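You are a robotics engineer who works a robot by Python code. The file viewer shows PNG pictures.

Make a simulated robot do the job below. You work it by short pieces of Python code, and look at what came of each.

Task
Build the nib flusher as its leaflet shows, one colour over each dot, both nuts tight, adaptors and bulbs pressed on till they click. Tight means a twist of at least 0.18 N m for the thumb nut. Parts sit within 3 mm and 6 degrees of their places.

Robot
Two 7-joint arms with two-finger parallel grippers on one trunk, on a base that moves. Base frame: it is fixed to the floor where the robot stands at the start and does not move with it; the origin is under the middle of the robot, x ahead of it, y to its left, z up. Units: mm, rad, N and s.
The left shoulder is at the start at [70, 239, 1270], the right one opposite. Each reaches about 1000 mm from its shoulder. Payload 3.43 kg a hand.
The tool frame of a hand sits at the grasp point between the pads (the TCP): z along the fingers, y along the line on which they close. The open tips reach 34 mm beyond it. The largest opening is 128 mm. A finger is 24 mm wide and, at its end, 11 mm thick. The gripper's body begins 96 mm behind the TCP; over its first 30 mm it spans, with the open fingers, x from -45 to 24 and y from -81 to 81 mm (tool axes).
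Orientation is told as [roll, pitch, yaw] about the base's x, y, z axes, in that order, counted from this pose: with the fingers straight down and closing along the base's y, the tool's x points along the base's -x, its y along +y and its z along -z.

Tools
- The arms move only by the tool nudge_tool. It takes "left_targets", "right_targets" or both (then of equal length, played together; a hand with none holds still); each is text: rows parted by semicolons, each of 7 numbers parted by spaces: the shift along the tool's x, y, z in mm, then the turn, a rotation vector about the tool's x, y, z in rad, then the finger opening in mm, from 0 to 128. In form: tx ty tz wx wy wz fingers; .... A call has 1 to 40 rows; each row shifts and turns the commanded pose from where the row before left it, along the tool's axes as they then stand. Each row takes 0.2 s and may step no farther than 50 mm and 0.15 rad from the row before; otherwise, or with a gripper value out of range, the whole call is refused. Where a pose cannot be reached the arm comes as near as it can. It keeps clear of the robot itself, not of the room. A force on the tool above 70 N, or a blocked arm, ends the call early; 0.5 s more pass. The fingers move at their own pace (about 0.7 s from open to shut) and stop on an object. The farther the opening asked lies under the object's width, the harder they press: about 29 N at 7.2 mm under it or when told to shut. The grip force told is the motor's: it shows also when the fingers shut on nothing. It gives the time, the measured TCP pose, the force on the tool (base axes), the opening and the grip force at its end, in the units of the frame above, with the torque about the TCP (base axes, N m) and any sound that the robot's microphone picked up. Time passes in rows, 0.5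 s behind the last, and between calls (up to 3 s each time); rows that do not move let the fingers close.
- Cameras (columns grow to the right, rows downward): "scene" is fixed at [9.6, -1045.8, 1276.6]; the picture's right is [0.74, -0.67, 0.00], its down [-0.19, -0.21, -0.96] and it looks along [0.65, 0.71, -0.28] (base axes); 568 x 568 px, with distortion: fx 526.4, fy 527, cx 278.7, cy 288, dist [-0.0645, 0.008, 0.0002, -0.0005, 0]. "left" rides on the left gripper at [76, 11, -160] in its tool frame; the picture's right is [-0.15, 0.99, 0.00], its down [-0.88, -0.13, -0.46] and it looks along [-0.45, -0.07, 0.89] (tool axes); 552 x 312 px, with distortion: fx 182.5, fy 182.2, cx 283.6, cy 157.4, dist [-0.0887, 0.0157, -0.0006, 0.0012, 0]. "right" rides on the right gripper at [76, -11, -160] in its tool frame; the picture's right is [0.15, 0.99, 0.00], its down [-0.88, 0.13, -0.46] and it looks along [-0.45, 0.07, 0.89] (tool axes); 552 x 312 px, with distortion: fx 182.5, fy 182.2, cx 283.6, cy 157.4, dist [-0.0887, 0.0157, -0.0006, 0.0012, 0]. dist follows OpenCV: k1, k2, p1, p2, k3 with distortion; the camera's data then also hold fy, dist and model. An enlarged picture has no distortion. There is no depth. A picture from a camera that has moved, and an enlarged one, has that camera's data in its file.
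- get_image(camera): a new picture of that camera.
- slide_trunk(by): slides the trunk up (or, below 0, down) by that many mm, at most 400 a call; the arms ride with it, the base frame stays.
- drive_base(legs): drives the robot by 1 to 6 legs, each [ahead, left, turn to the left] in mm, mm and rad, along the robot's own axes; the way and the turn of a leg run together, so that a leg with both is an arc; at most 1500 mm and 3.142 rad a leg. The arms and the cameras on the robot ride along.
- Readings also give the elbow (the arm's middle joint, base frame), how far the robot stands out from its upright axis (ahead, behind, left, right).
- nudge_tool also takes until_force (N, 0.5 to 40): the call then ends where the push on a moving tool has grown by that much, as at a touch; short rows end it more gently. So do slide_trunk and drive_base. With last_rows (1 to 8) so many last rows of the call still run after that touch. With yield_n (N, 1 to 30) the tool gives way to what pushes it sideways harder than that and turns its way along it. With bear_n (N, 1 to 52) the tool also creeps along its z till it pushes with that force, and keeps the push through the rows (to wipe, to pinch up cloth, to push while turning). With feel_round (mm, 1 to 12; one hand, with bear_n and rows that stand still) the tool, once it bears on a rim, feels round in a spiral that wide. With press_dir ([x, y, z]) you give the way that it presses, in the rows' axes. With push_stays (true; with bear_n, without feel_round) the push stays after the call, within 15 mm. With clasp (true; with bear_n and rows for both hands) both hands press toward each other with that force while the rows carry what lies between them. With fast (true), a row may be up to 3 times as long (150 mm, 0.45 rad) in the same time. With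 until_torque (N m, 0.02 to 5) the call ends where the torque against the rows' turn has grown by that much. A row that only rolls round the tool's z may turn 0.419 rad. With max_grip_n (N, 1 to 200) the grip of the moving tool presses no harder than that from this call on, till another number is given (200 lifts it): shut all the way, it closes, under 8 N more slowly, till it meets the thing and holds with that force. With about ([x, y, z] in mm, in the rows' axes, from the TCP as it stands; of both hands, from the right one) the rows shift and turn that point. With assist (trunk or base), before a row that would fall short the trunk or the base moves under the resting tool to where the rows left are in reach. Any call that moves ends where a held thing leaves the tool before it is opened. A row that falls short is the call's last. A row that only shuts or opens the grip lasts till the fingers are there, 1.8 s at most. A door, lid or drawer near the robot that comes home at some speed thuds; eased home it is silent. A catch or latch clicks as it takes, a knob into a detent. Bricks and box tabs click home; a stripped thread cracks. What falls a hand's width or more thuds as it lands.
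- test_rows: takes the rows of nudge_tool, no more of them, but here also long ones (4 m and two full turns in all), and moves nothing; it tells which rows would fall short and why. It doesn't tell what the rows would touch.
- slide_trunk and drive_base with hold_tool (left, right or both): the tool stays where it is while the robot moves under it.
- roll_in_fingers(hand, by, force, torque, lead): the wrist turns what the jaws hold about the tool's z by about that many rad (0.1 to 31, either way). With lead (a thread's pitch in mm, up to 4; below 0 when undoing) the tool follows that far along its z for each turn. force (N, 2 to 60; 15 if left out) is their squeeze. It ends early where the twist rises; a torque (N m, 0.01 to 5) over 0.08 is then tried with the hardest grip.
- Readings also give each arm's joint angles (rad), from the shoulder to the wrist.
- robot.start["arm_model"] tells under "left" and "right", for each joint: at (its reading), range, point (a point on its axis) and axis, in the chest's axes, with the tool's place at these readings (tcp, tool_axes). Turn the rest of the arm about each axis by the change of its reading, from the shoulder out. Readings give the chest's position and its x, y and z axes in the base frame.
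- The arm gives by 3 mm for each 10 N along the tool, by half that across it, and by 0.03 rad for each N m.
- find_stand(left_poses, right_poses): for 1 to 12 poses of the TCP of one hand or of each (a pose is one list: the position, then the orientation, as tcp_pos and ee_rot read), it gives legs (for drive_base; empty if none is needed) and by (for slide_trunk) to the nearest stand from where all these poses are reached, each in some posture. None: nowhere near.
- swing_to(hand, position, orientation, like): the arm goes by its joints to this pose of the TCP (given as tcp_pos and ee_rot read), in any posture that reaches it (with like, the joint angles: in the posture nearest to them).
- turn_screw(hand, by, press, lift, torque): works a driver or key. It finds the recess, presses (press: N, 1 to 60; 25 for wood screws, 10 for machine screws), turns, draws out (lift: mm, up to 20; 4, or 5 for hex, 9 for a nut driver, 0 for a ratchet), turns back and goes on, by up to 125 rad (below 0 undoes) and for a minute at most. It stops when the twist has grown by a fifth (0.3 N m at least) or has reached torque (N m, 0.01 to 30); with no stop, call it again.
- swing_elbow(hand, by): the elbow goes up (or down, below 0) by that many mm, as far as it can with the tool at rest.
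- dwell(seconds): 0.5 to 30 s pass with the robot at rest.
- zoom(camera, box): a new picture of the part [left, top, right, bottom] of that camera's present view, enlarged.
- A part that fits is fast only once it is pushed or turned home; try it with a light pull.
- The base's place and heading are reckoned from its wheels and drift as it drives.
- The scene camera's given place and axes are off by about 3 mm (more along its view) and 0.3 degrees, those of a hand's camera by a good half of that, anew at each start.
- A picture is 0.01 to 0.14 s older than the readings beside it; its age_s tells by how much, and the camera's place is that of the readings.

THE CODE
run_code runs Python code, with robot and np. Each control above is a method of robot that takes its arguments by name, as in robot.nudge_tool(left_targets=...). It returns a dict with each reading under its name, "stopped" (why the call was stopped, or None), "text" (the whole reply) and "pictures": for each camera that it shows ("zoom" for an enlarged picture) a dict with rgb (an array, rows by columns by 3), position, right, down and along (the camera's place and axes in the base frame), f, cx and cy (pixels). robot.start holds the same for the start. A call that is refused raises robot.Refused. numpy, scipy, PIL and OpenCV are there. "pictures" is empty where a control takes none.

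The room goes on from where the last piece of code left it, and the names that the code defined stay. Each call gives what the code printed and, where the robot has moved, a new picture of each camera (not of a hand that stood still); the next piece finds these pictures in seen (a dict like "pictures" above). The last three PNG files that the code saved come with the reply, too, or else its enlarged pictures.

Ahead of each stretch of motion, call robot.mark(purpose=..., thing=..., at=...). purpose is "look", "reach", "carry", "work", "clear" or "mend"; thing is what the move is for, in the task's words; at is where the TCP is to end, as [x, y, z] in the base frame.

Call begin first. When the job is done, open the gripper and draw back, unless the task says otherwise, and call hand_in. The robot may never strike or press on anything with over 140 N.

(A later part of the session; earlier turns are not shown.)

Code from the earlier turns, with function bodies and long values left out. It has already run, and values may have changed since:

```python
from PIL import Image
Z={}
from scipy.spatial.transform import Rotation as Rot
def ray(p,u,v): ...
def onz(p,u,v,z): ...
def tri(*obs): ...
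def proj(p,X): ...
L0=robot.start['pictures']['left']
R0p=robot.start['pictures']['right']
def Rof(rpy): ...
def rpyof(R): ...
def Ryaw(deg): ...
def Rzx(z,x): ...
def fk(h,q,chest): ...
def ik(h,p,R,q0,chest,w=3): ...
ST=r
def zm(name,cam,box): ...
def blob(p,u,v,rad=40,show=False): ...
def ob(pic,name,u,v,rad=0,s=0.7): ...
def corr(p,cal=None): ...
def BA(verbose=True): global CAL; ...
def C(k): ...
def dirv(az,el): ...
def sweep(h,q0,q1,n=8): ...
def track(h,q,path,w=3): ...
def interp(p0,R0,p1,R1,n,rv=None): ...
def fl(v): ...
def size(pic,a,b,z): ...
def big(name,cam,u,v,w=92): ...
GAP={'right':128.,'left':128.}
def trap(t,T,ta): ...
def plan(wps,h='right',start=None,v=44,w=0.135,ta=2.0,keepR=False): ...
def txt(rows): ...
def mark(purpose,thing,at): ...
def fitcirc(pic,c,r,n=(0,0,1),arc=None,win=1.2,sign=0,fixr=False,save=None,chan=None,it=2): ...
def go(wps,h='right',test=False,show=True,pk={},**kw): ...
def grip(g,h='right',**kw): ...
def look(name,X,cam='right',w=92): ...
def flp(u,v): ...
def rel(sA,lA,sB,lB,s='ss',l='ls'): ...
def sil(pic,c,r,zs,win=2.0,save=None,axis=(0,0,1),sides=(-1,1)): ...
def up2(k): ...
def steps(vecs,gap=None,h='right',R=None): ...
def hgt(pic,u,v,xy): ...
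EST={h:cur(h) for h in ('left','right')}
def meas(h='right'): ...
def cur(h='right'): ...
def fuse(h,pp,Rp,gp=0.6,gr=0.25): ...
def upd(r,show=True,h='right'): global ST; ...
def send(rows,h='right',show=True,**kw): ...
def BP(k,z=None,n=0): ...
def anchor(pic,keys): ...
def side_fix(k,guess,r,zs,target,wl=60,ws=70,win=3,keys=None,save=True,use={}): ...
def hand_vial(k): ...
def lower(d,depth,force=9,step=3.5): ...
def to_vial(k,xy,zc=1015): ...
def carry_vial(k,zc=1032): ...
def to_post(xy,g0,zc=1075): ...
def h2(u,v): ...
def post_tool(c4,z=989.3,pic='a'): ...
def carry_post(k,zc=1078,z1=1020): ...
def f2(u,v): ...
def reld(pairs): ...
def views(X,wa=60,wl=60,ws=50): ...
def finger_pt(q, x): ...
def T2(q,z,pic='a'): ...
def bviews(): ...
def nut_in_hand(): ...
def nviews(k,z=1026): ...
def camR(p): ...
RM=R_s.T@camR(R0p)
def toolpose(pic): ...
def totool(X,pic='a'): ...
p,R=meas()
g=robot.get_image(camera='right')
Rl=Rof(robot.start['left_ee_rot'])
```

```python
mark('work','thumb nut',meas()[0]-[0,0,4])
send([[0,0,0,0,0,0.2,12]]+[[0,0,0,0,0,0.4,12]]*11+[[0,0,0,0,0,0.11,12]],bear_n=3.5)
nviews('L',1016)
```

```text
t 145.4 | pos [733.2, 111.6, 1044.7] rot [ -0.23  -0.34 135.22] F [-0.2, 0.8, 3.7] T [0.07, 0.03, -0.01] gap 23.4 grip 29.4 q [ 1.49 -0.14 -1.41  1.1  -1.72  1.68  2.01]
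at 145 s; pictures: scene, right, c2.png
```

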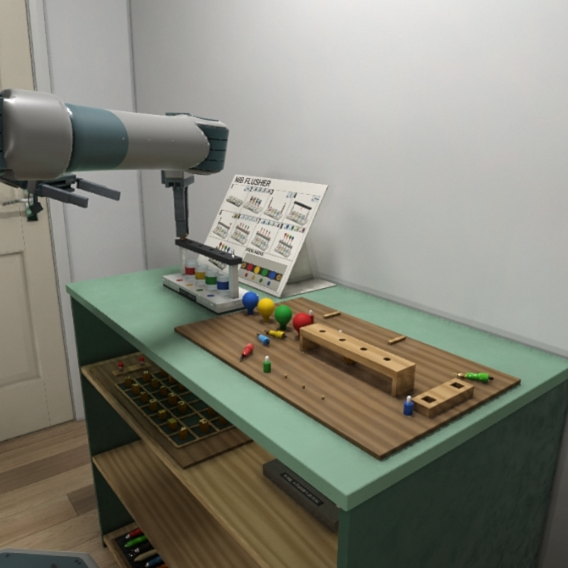

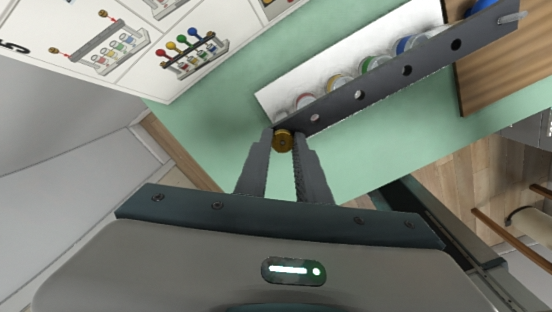

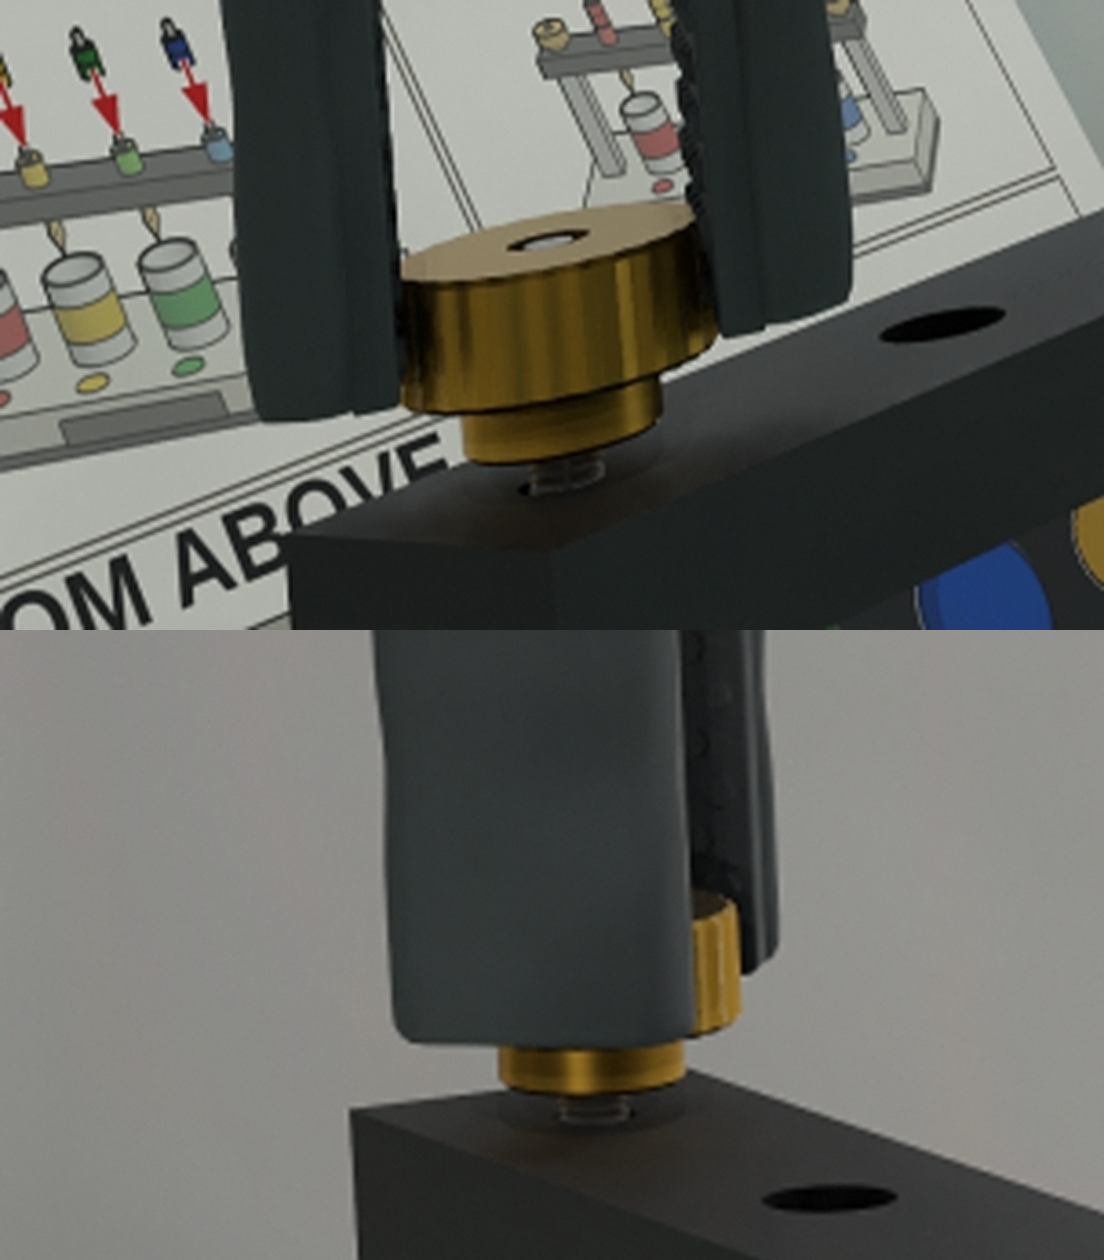

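```python
def reset_est(h='right'): EST[h]=meas(h); GAP[h]=float(ST[h+'_finger_gap'])
r=upd(robot.roll_in_fingers(hand='right',by=31,force=15,torque=0.27,lead=1.0)); reset_est()
nviews('L',1012)
```

```text
t 209.3 | pos [732.6, 112.5, 1042.4] rot [ 0.23  0.   94.54] F [-0.2, 0.3, -0.3] T [0.01, 0.01, -0.03] gap 37.6 grip 0.0 q [ 1.61 -0.14 -1.62  1.09 -1.52  1.54  2.72]
    ['fingers rolled: 19.548', 'strokes: 7']
at 209 s; pictures: scene, right, c2.png
```

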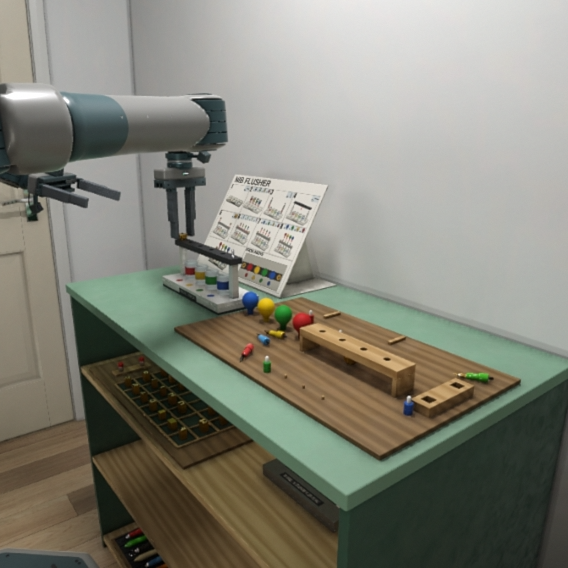

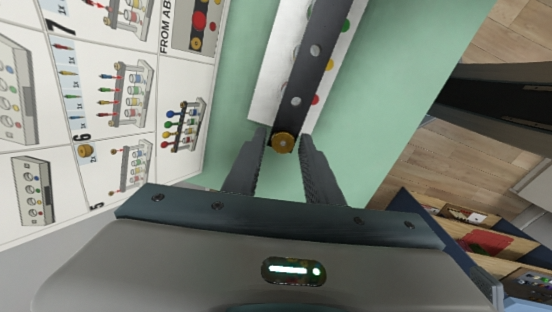

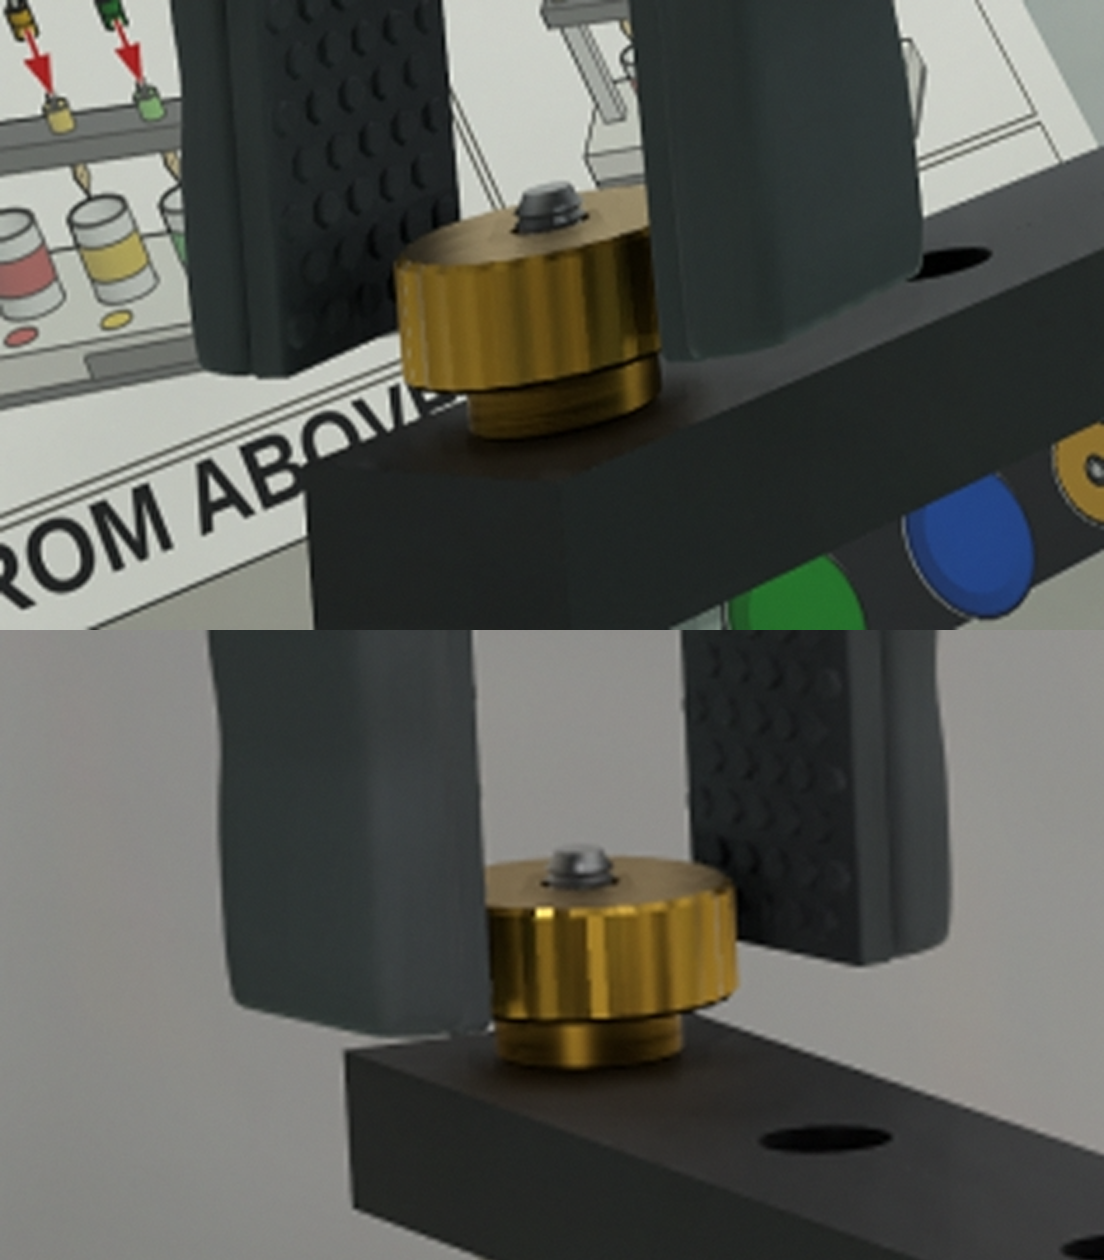

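```python
print(r['text']); print(r['stopped']); print([k for k in r.keys()])
```

```text
clock: 209.3
left_tcp_pos: [551.0, 233.8, 1120.9]
left_ee_rot: [0.004, -1.326, -1.015]
left_contact_force: [-0.6, 0.6, -0.7]
left_mean force: [0.11, -0.2, 0.15]
left_torque: [0.04, 0.0, -0.03]
left_finger_gap: 127.8
left_finger_force: 0.0
left_joint angles: [0.552, 1.669, -0.953, 2.356, 0.094, 0.262, 1.168]
left_elbow: [177.7, 620.0, 1299.7]
right_tcp_pos: [732.6, 112.5, 1042.4]
right_ee_rot: [0.004, 0.0, 1.65]
right_contact_force: [-0.2, 0.3, -0.3]
right_mean force: [-0.01, -0.1, 0.09]
right_torque: [0.01, 0.01, -0.03]
right_finger_gap: 37.6
right_finger_force: 0.0
right_joint angles: [1.606, -0.143, -1.616, 1.087, -1.515, 1.541, 2.719]
right_elbow: [585.5, -196.9, 1291.1]
trunk travel left (down, up): [-756.0, 184.0]
robot x, y, heading: [98.4, -50.7, -0.004]
stands out: [704.0, 299.0, 748.0, 304.0]
chest position: [100.6, -47.8, 1276.0]
chest axes: [[1.0, -0.0009, -0.0034], [0.0009, 1.0, -0.0025], [0.0034, 0.0025, 1.0]]
fingers rolled: 19.548
strokes: 7
None
['stopped', 'text', 'clock', 'left_tcp_pos', 'left_ee_rot', 'left_contact_force', 'left_mean force', 'left_torque', 'left_finger_gap', 'left_finger_force', 'left_joint angles', 'left_elbow', 'right_tcp_pos', 'right_ee_rot', 'right_contact_force', 'right_mean force', 'right_torque', 'right_finger_gap', 'right_finger_force', 'right_joint angles', 'right_elbow', 'trunk travel left (down, up)', 'robot x, y, heading', 'stands out', 'chest position', 'chest axes', 'fingers rolled', 'strokes', 'pictures']
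at 209 s; pictures: none, as the robot has not moved
```

```python
r=upd(robot.roll_in_fingers(hand='right',by=9,force=15,torque=0.27,lead=1.0)); reset_est(); print(r['stopped'])
nviews('L',1012)
```

```text
t 241.4 | pos [733.1, 113.1, 1041.7] rot [  -0.34   -0.17 -118.03] F [0.7, 0.7, -0.2] T [-0.02, -0.02, 0.03] gap 37.2 grip 0.1 q [ 1.6  -0.15 -1.61  1.08 -1.52  1.55  0.14]
    ['fingers rolled: 3.63', 'strokes: 4', 'stopped: the twist at the wrist rose to the torque asked for']
the twist at the wrist rose to the torque asked for
at 241 s; pictures: scene, right, c2.png
```

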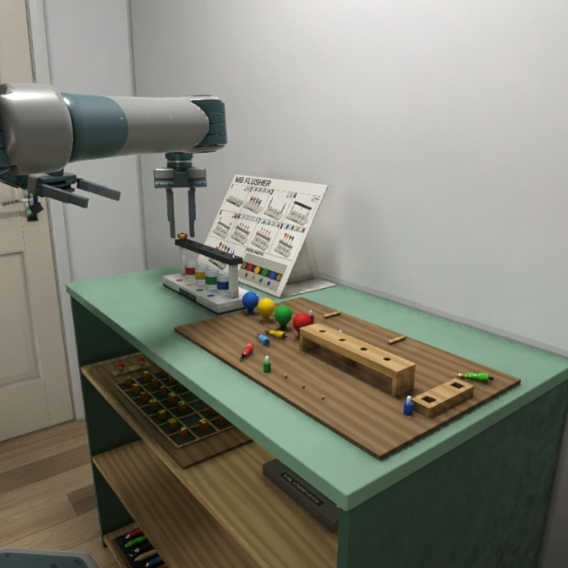

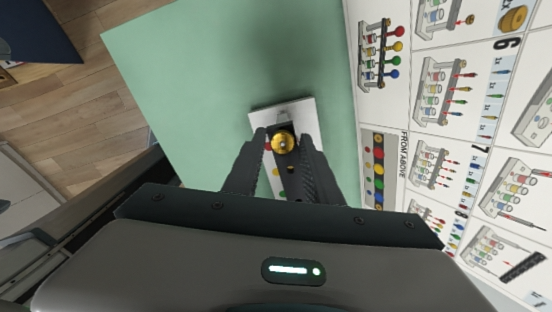

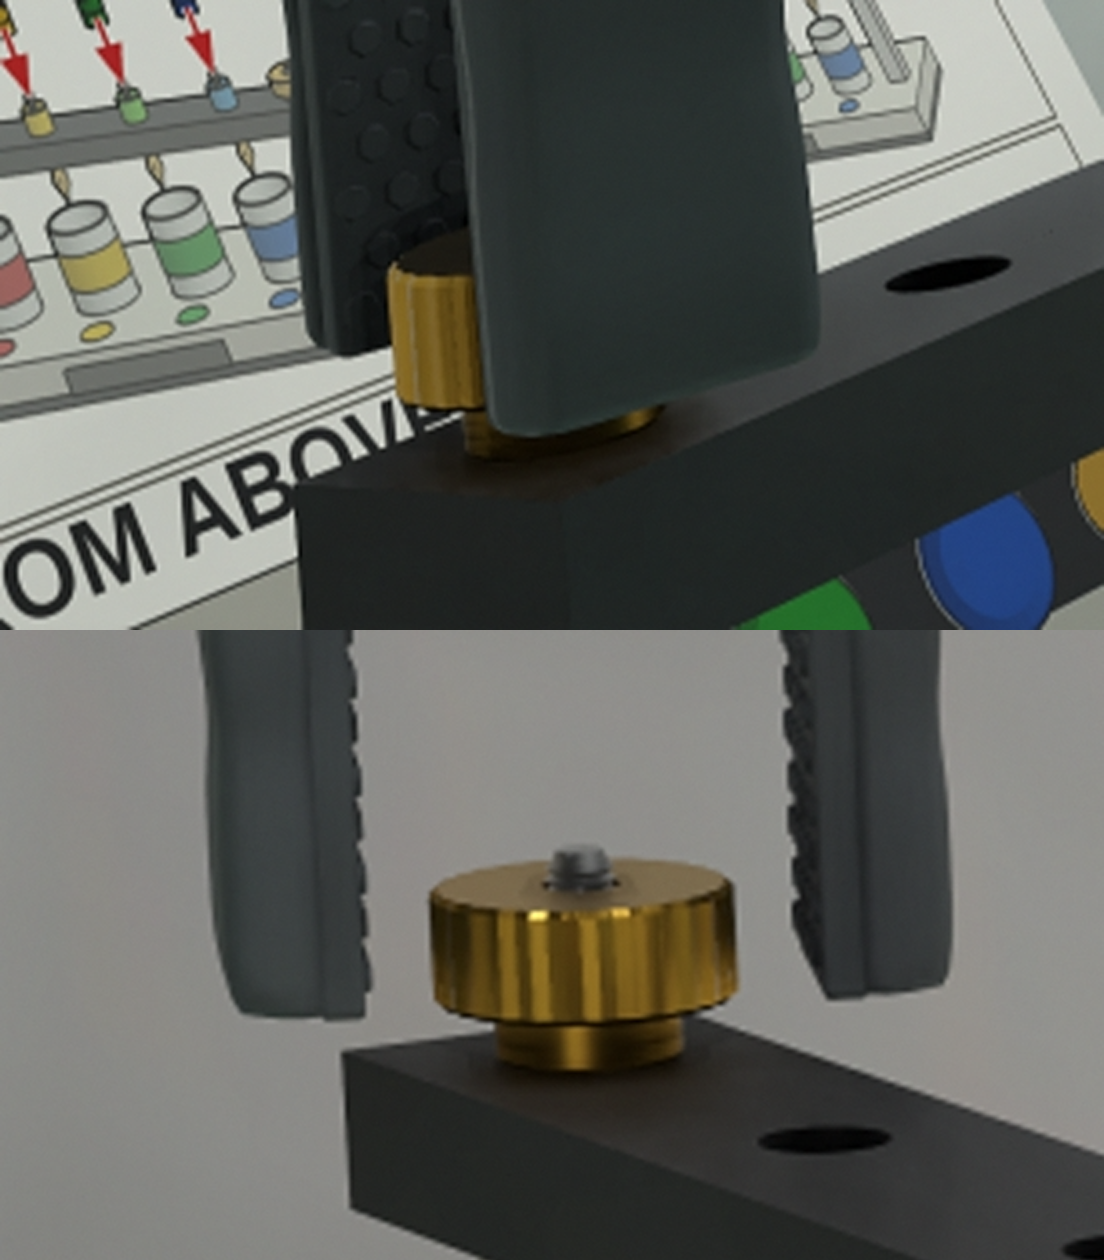

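```python
c=fitcirc('r15',onz(C('r15'),312,166,904.7),3.3,arc=[(-110,110)],fixr=True); print(c); N2=c[0]
print('scene',tri((C('r15'),312,166),(C('s5'),363,372)))
e1=onz(C('r15'),62,208,933.3); e2=onz(C('r15'),545,258,933.3); print(e1,e2)
ru=(e1-e2)/np.linalg.norm(e1-e2); rn=np.array([ru[1],-ru[0],0]); print('rack dir',np.degrees(np.arctan2(ru[0],ru[1])),'nut centre beyond rear edge',(N2-e1)@rn)
print('underside',hgt('r15',300,180,(e1+e2)/2))
for q in [(0,0)]: print('strip',onz(C('r4'),333,275,896),onz(C('r8'),0,0,896))
chest=np.array(ST['chest position'])
for tilt in (25,30,35,40):
    z=-np.cos(np.radians(tilt))*np.array([0,0,1.])-np.sin(np.radians(tilt))*rn
    for nm,x in (('cam far/low',rn),('cam near/up',-rn)):
        R=Rzx(z,x); 
        s,c_=np.sin(np.radians(tilt)),np.cos(np.radians(tilt))
        # lowest tip corner 1.5 mm over the board
        tipc=N2.copy(); tipc[2]=891.5+12*s
        q,e=ik('right',tipc-34*z,R,np.array([1.3,1.0,-1.3,1.3,-1.7,1.6,0.5 if nm[4]=='f' else -2.6]),chest)
        print(tilt,nm,q,round(e,1))
```

```text
(array([ 662.98, -518.97,  904.7 ]), 6.6, 0.01, 74)
scene (array([ 664.31, -518.15,  907.48]), [1.0, 1.0])
[ 673.69 -481.39  933.3 ] [ 667.23 -554.65  933.3 ]
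rack dir 5.0406796959852525 nut centre beyond rear edge -7.373423556064707
underside [ 670.45 -516.9   919.45]
strip [ 779.83 -516.67  896.  ] [ 762.91 -376.28  896.  ]
25 cam far/low [ 1.24  0.89 -1.37  1.2  -1.57  1.85  0.4 ] 0.0
25 cam near/up [ 1.24  0.89 -1.37  1.2  -1.57  1.85 -2.74] 0.0
30 cam far/low [ 1.25  0.83 -1.38  1.07 -1.56  1.92  0.34] 0.0
30 cam near/up [ 1.25  0.82 -1.38  1.07 -1.56  1.92 -2.8 ] 0.0
35 cam far/low [ 1.26  0.76 -1.39  0.93 -1.57  1.99  0.28] 0.1
35 cam near/up [ 1.26  0.76 -1.39  0.93 -1.57  1.99 -2.86] 0.1
40 cam far/low [ 1.32  0.68 -1.57  0.77 -1.46  2.01  0.19] 0.1
40 cam near/up [ 1.32  0.68 -1.57  0.77 -1.46  2.01 -2.95] 0.1
at 241 s; pictures: none, as the robot has not moved
```

```python
th=np.radians(18); zt2=-np.cos(th)*np.array([0,0,1.])-np.sin(th)*rn; RN2=Rzx(zt2,rn)
corner=N2+2.6*rn; corner[2]=891.5+24*np.sin(th)
PG=corner-RN2@np.array([-12,0,34.]); print(PG)
p,R=cur(); mark('reach','thumb nut',PG)
EST['right']=(p,Ryaw(-118.0))
go([dict(p=[p[0],p[1],1078],v=25),dict(p=[700,-200,1078],R=Ryaw(-160),ov=0.8),dict(p=PG-95*zt2,R=RN2,gap=36,ov=2),dict(p=PG-40*zt2,v=22,ov=1.5)])
look('a',N2+[5,0,12],w=70); o=up2('a'); c=fitcirc('a',N2,3.3,arc=[(-100,100)],fixr=True,win=2.5,it=3,save=o); print(c,totool(c[0])); Image.fromarray(o).save('c1.png')
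print('wanted',RN2.T@(N2-(PG-40*zt2)))
```

```text
[ 687.4  -521.12  927.54]
t 247.0 | pos [698.2, -520.3, 965.6] rot [  0.11 -18.16 174.81] F [-1.1, 0.8, 0.3] T [-0.01, 0.01, -0.01] gap 37.2 grip 0.1 q [ 1.52  0.93 -1.7   1.3  -1.42  1.68  0.45]
    err [-1.06  1.34  0.01] [-0.02  0.04 -0.03]
(array([ 662.69, -518.15,  904.7 ]), 6.6, 0.0, 67) [-14.9    2.5   69.21]
wanted [-16.26  -0.    69.3 ]
at 247 s; pictures: scene, right, c1.png
```

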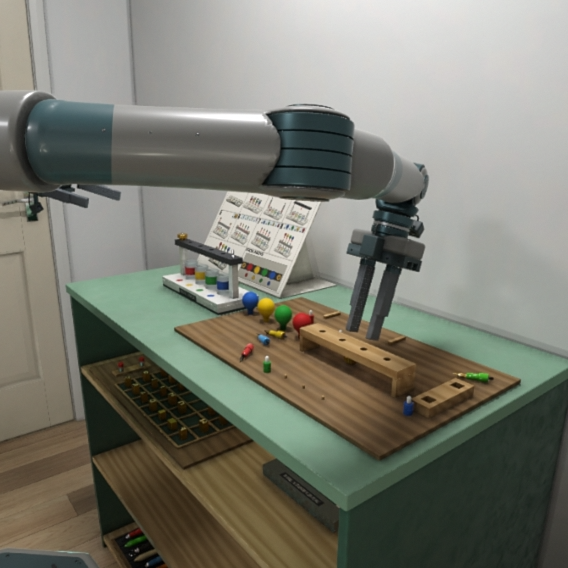

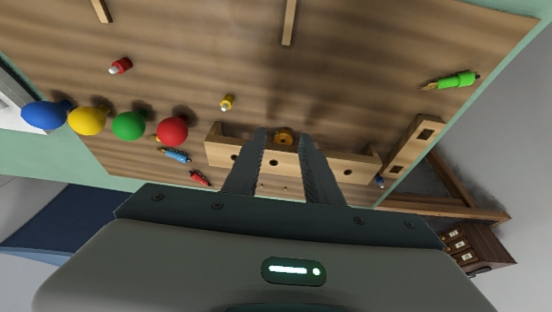

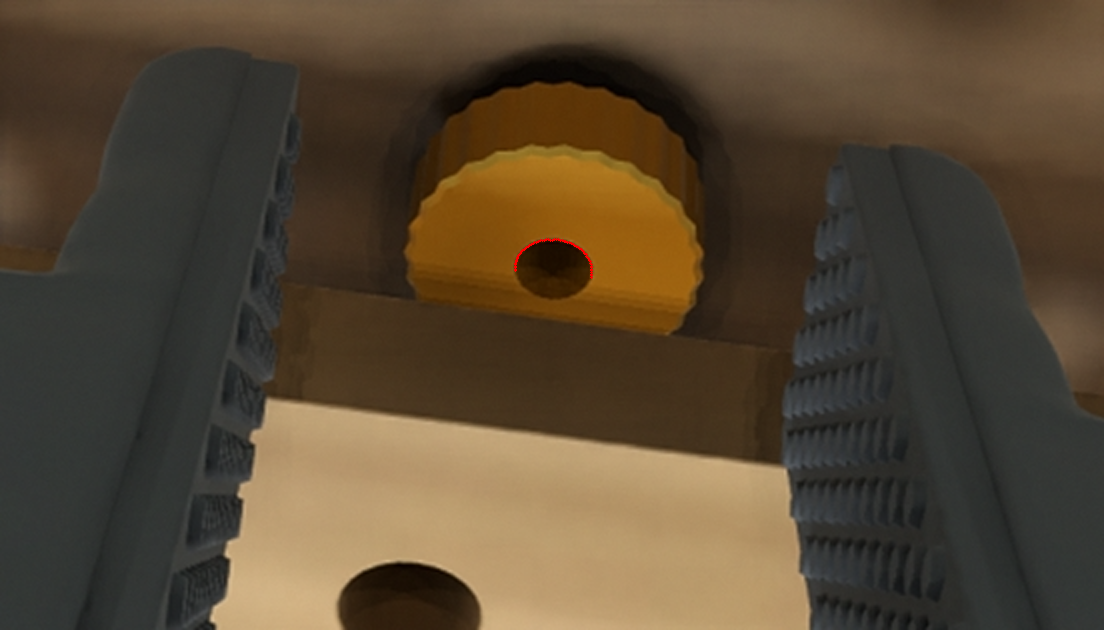

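```python
print('rack bottom edge',T2((540,320),920),'top edge',T2((540,433),933.3))
r=send([[0.6,1.6,5,0,0,0,36],[0.3,0.8,7,0,0,0,36]]+[[0,0,7,0,0,0,35]]*4,until_force=3)
look('a',N2+[5,0,0],w=60); o=up2('a'); c=fitcirc('a',N2,3.3,arc=[(-100,100)],fixr=True,win=2.5,it=3,save=o); print(c,totool(c[0])); Image.fromarray(o).save('c1.png')
look('ss',N2+[0,0,10],'scene',50); Image.fromarray(Z['ss']['rgb']).save('c2.png')
```

```text
rack bottom edge [-12.72   1.17  52.4 ] top edge [-16.75   1.85  39.73]
t 249.1 | pos [687.3, -522.7, 926.8] rot [ -0.06 -18.28 174.81] F [0.2, -0.3, 0.1] T [0.01, 0.01, -0.02] gap 35.6 grip 0.0 q [ 1.46  0.94 -1.7   1.31 -1.44  1.62  0.45]
(array([ 662.56, -520.45,  904.7 ]), 6.6, 0.0, 67) [-16.21  -0.82  28.55]
at 249 s; pictures: scene, right, c1.png, c2.png
```

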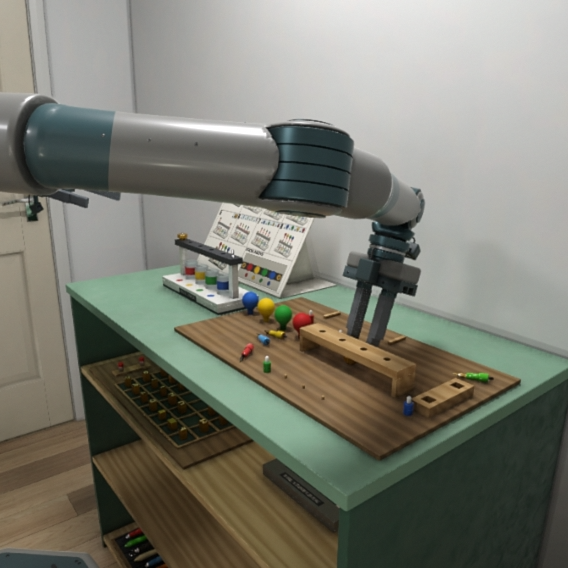

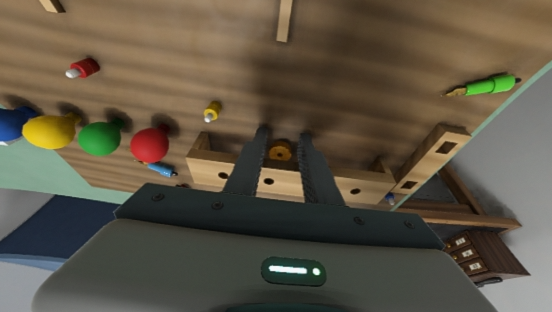

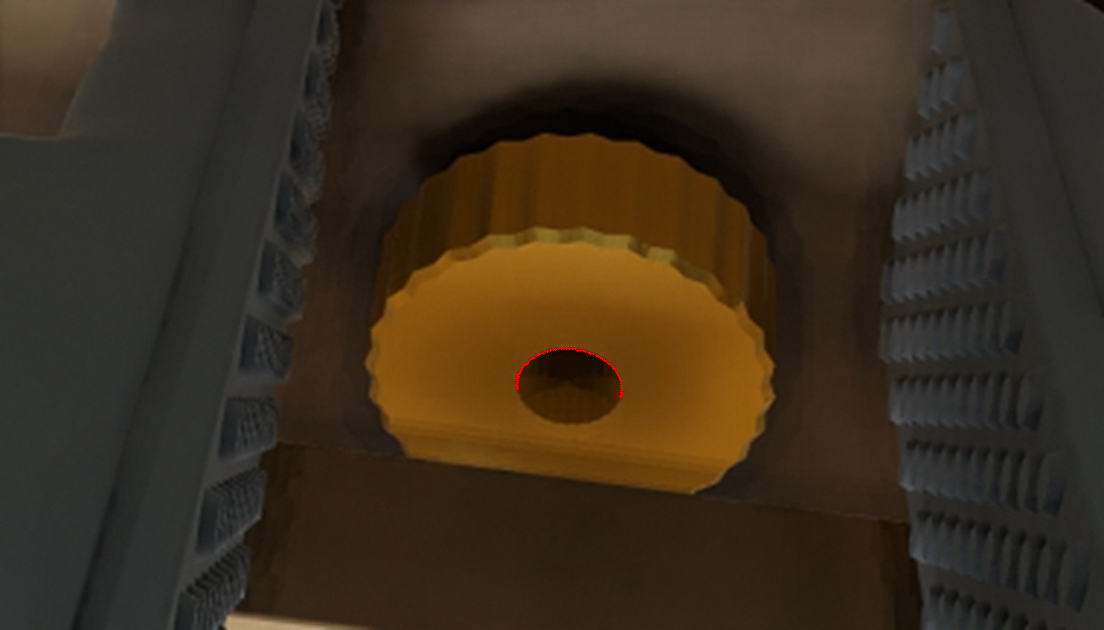

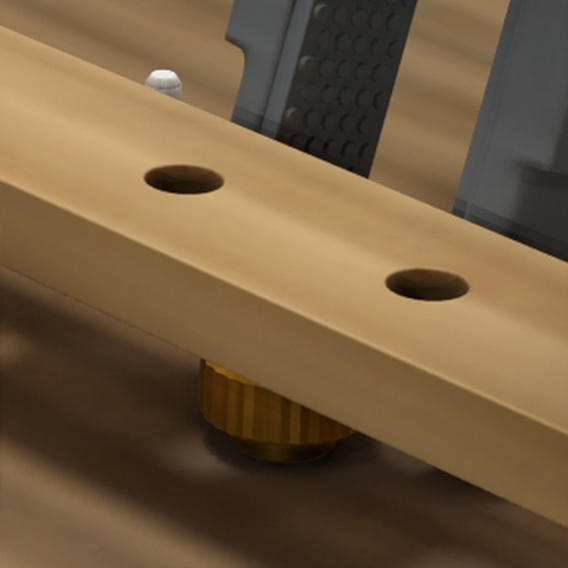

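```python
send([[-0.9,-0.6,0,0,0,0,29],[0,0,0,0,0,0,26],[0,0,0,0,0,0,21.5],[0,0,0,0,0,0,21.5]])
look('a',N2+[5,0,0],w=60); o=up2('a'); c=fitcirc('a',N2,3.3,arc=[(-100,100)],fixr=True,win=2.5,it=3,save=o); print(c,totool(c[0])); Image.fromarray(o).save('c1.png')
```

```text
t 250.5 | pos [686.8, -521.5, 926.5] rot [ -0.06 -18.39 174.81] F [-0.8, -1.2, 0.4] T [0.01, -0.03, -0.01] gap 23.4 grip 8.6 q [ 1.46  0.94 -1.7   1.32 -1.44  1.62  0.45]
(array([ 661.  , -520.12,  904.7 ]), 6.6, 0.0, 67) [-16.53  -0.    28.52]
at 251 s; pictures: scene, right, c1.png
```

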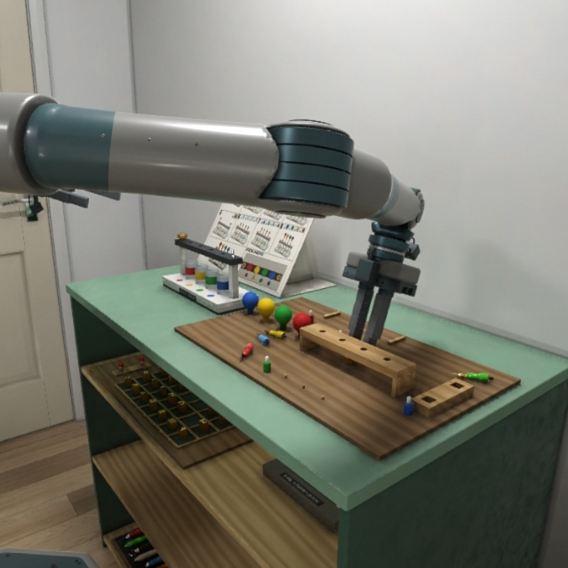

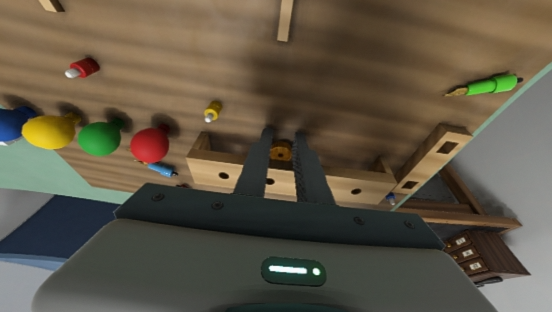

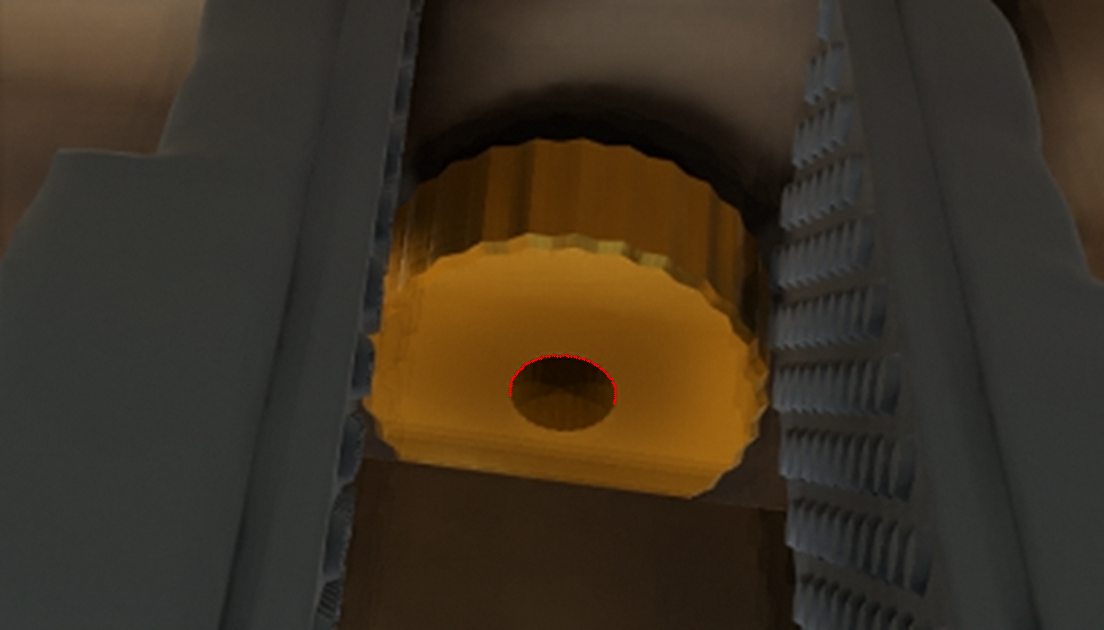

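```python
p,R=cur(); mark('work','thumb nut',p+28*rn)
go([dict(p=p+28*rn+[0,0,0.5],v=6)])
N2b=N2+26.5*rn
look('a',N2b+[5,0,0],w=60); o=up2('a'); c=fitcirc('a',N2b,3.3,win=2.8,it=3,save=o); print(c,totool(c[0])); Image.fromarray(o).save('c1.png')
```

```text
t 252.4 | pos [715.5, -523.3, 926.4] rot [ -0.06 -18.39 174.81] F [0.2, -0.3, 0.3] T [0.01, 0.0, 0.01] gap 23.4 grip 8.5 q [ 1.45  0.87 -1.71  1.18 -1.43  1.63  0.38]
    err [ 0.52  0.41 -0.51] [ 0.02  0.05 -0.02]
(array([ 690.5 , -522.05,  904.7 ]), np.float64(6.62), 0.0, 72) [-16.36  -0.03  28.14]
at 252 s; pictures: scene, right, c1.png
```

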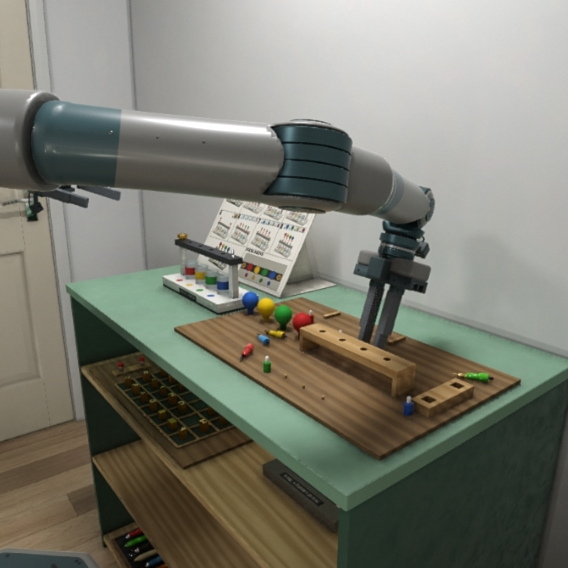

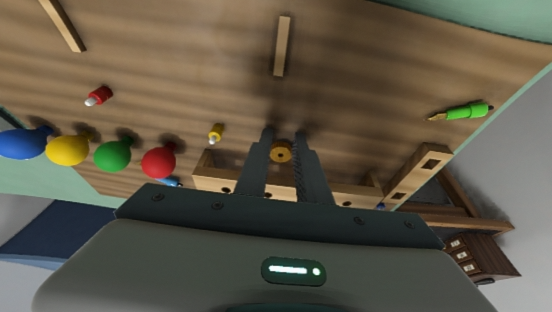

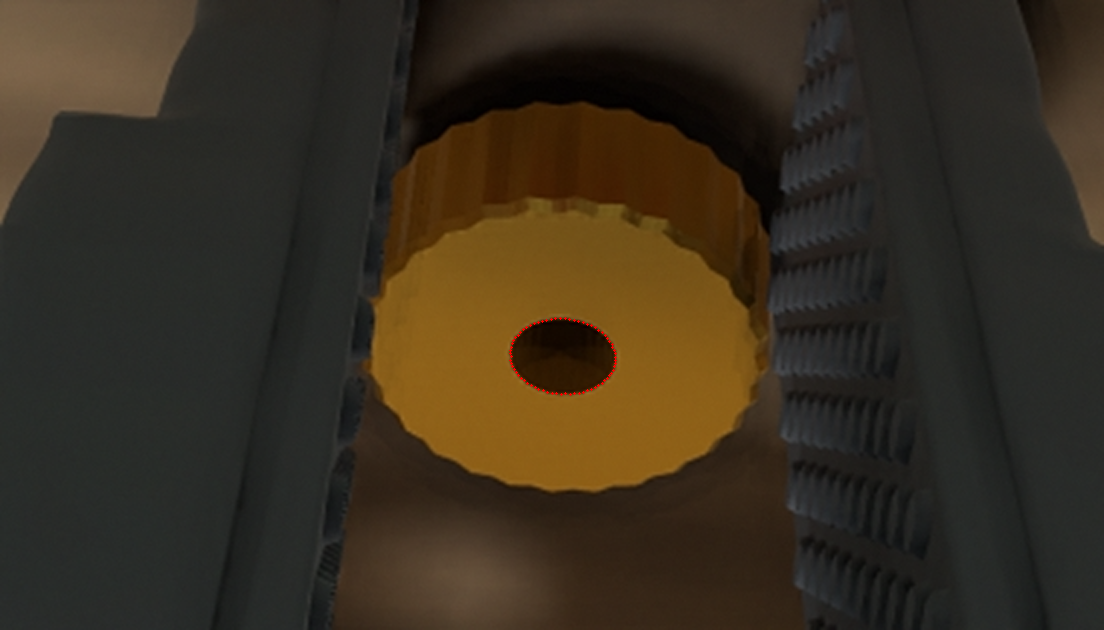

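```python
t=totool(c[0]); p,R=cur(); Nw=p+R@t; print(Nw)
mark('reach','thumb nut',[Nw[0],Nw[1],930.5]); grip(35,show=False)
go([dict(p=p+[0,0,3],v=4),dict(p=[Nw[0],Nw[1],Nw[2]+26],R=Ryaw(-185),v=10,w=0.1,ov=1.2)])
t=nut_in_hand()
```

```text
[ 690.74 -521.49  905.3 ]
t 254.6 | pos [690.4, -523.9, 932.4] rot [  0.06  -0.23 175.1 ] F [-0.5, 0.8, -0.2] T [-0.04, -0.02, 0.0] gap 34.6 grip 0.0 q [ 1.45  1.1  -1.68  1.62 -1.64  1.36  0.61]
    err [-0.17 -1.21  0.55] [-0.01  0.06  0.02]
(array([ 690.95, -522.59,  906.9 ]), np.float64(6.58), 0.05, 70) [ 1.17 -0.97 24.84]
at 255 s; pictures: scene, right, c1.png
```

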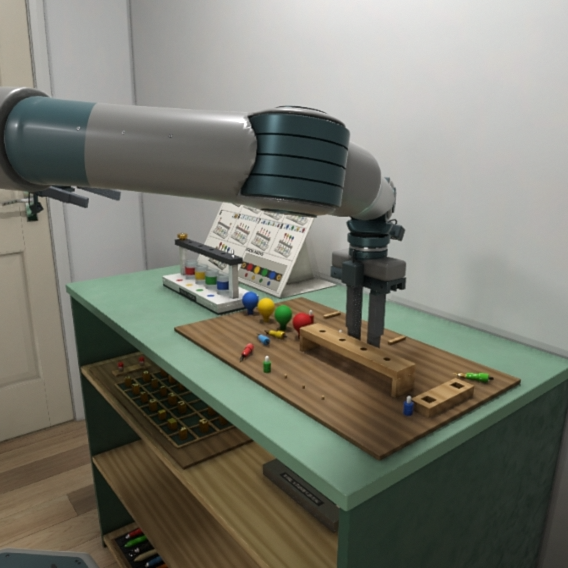

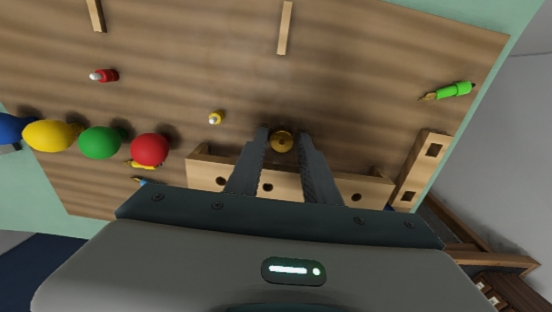

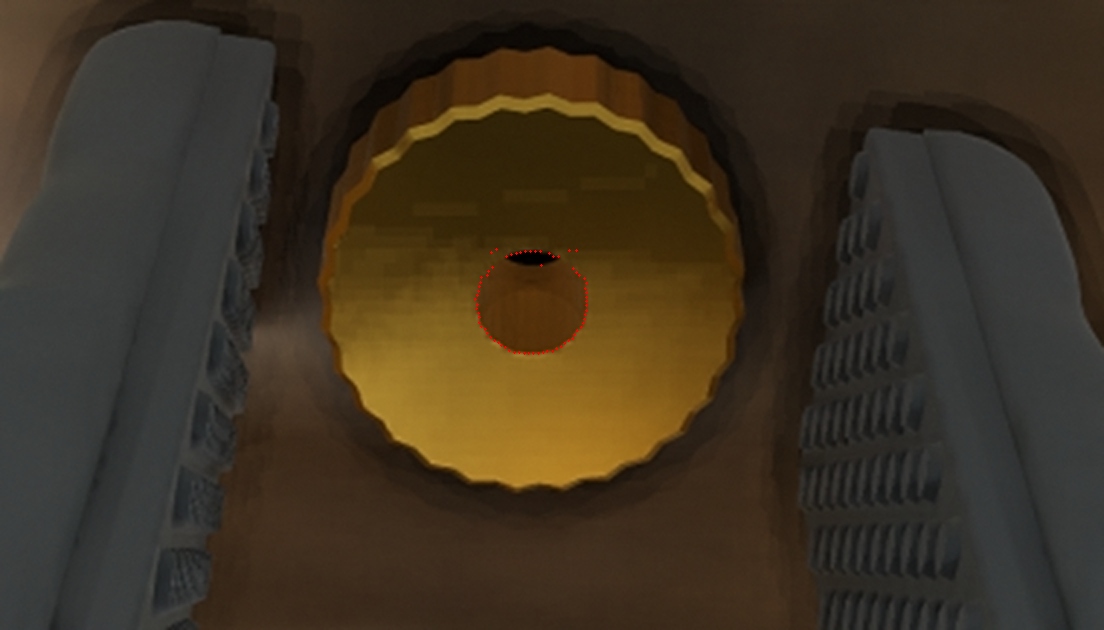

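```python
send([[0.2,-0.8,1.0,0,0,0,31]],show=False); grip(12)
RS=Ryaw(-80); S=BP('R',1020)+[0.5,0,0]; Tm=S+[0,0,5+40.7]
p,R=cur(); mark('carry','thumb nut',Tm-[0,0,19])
go([dict(p=[p[0],p[1],1082],v=35),dict(p=[Tm[0],Tm[1],1082],R=RS,v=42,ov=3.0),dict(p=Tm,v=14,ov=0.8)])
nut_in_hand(); nviews('R')
```

```text
t 256.3 | pos [690.4, -520.9, 930.9] rot [  0.06  -0.34 175.21] F [-0.1, -0.3, -0.4] T [0.0, 0.03, -0.01] gap 23.5 grip 29.3 q [ 1.45  1.1  -1.68  1.61 -1.63  1.36  0.61]
t 261.3 | pos [706.9, -136.3, 1065.9] rot [  0.06   0.11 -79.81] F [0.5, 0.2, -1.1] T [-0.01, 0.02, -0.01] gap 23.5 grip 29.0 q [ 1.63  0.45 -1.57  1.7  -1.52  1.59 -0.5 ]
    err [0.55 0.62 0.14] [ 0.03 -0.01  0.05]
(array([ 705.23, -135.42, 1040.4 ]), np.float64(6.63), 0.01, 72) [-0.13 -0.01 25.9 ]
at 261 s; pictures: scene, right, c1.png, c2.png
```

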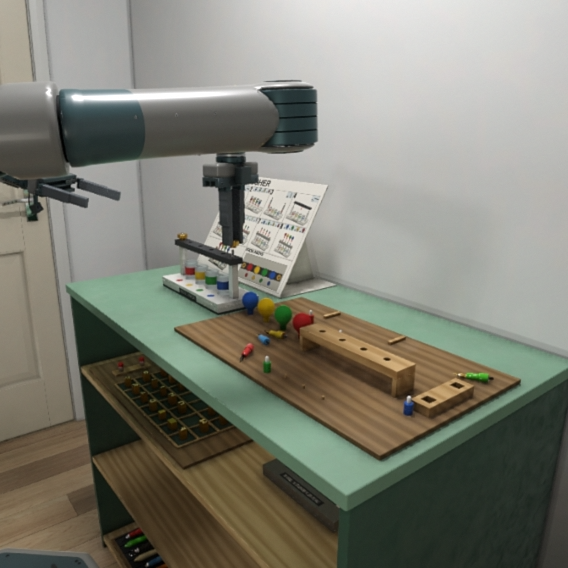

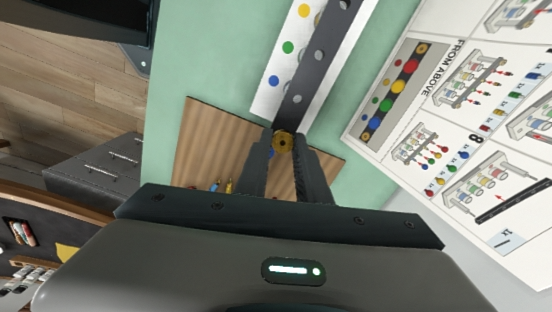

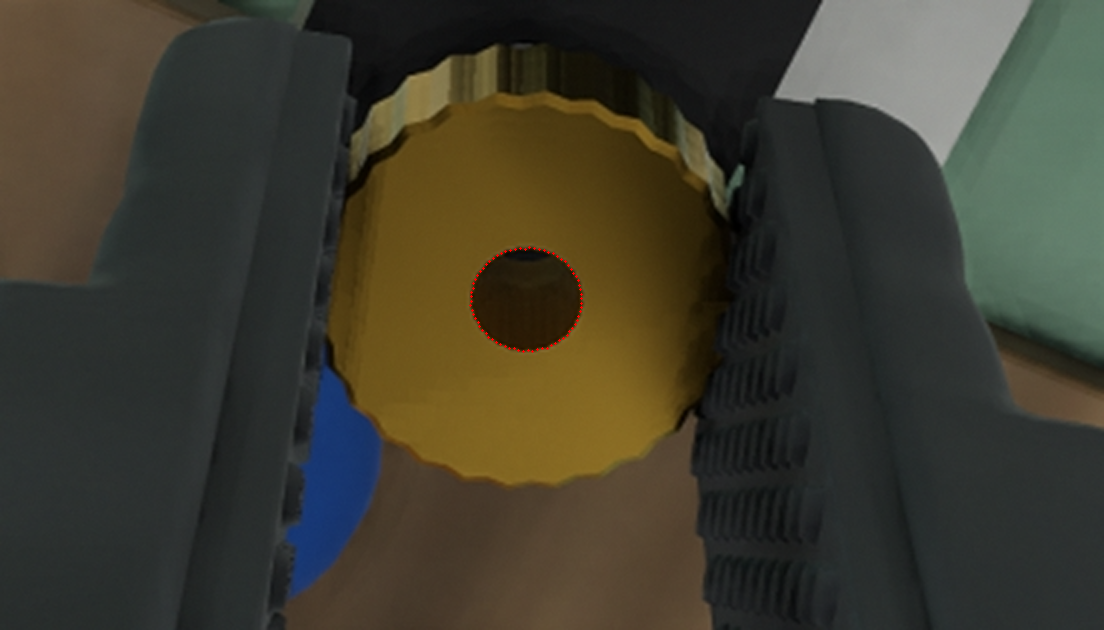

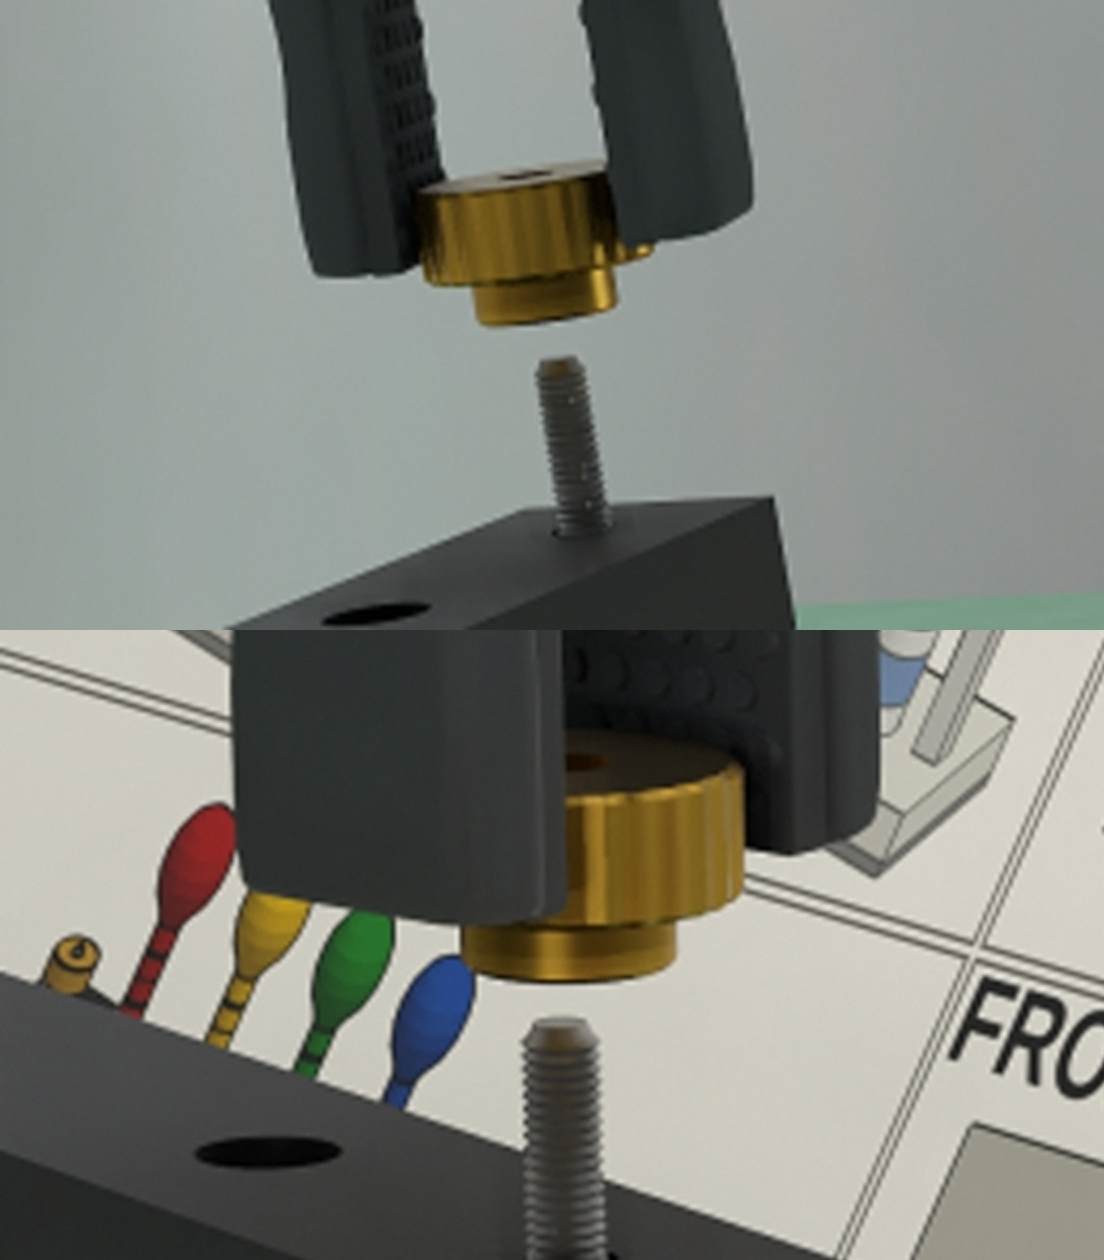

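```python
d=reld([('ss',(560,643),(568.5,582)),('ls',(557,360),(549,311))])
send(steps([[d[0]*.8,d[1]*.8,-1.5],[d[0]*.2,d[1]*.2,-2]]+[[0,0,-2.5]]*5+[[0,0,-1.6]]*4),until_force=4)
nviews('R',1014)
```

```text
target [ 705.38 -137.85 1020.34] [0.0, 0.0] held [ 705.71 -138.75 1025.24] [0.2, 0.2] move [-0.33  0.9  -4.9 ]
t 263.9 | pos [706.4, -136.7, 1046.8] rot [  0.06   0.23 -79.81] F [0.1, 3.2, 0.2] T [0.03, 0.0, -0.01] gap 23.5 grip 29.3 q [ 1.6   0.45 -1.58  1.71 -1.54  1.57 -0.49]
    ["stopped in row 11 (right hand): the force on the tool changed by as much as was asked; the commanded pose now lies on the row's line, as far along as the tool got"]
at 264 s; pictures: scene, right, c2.png
```

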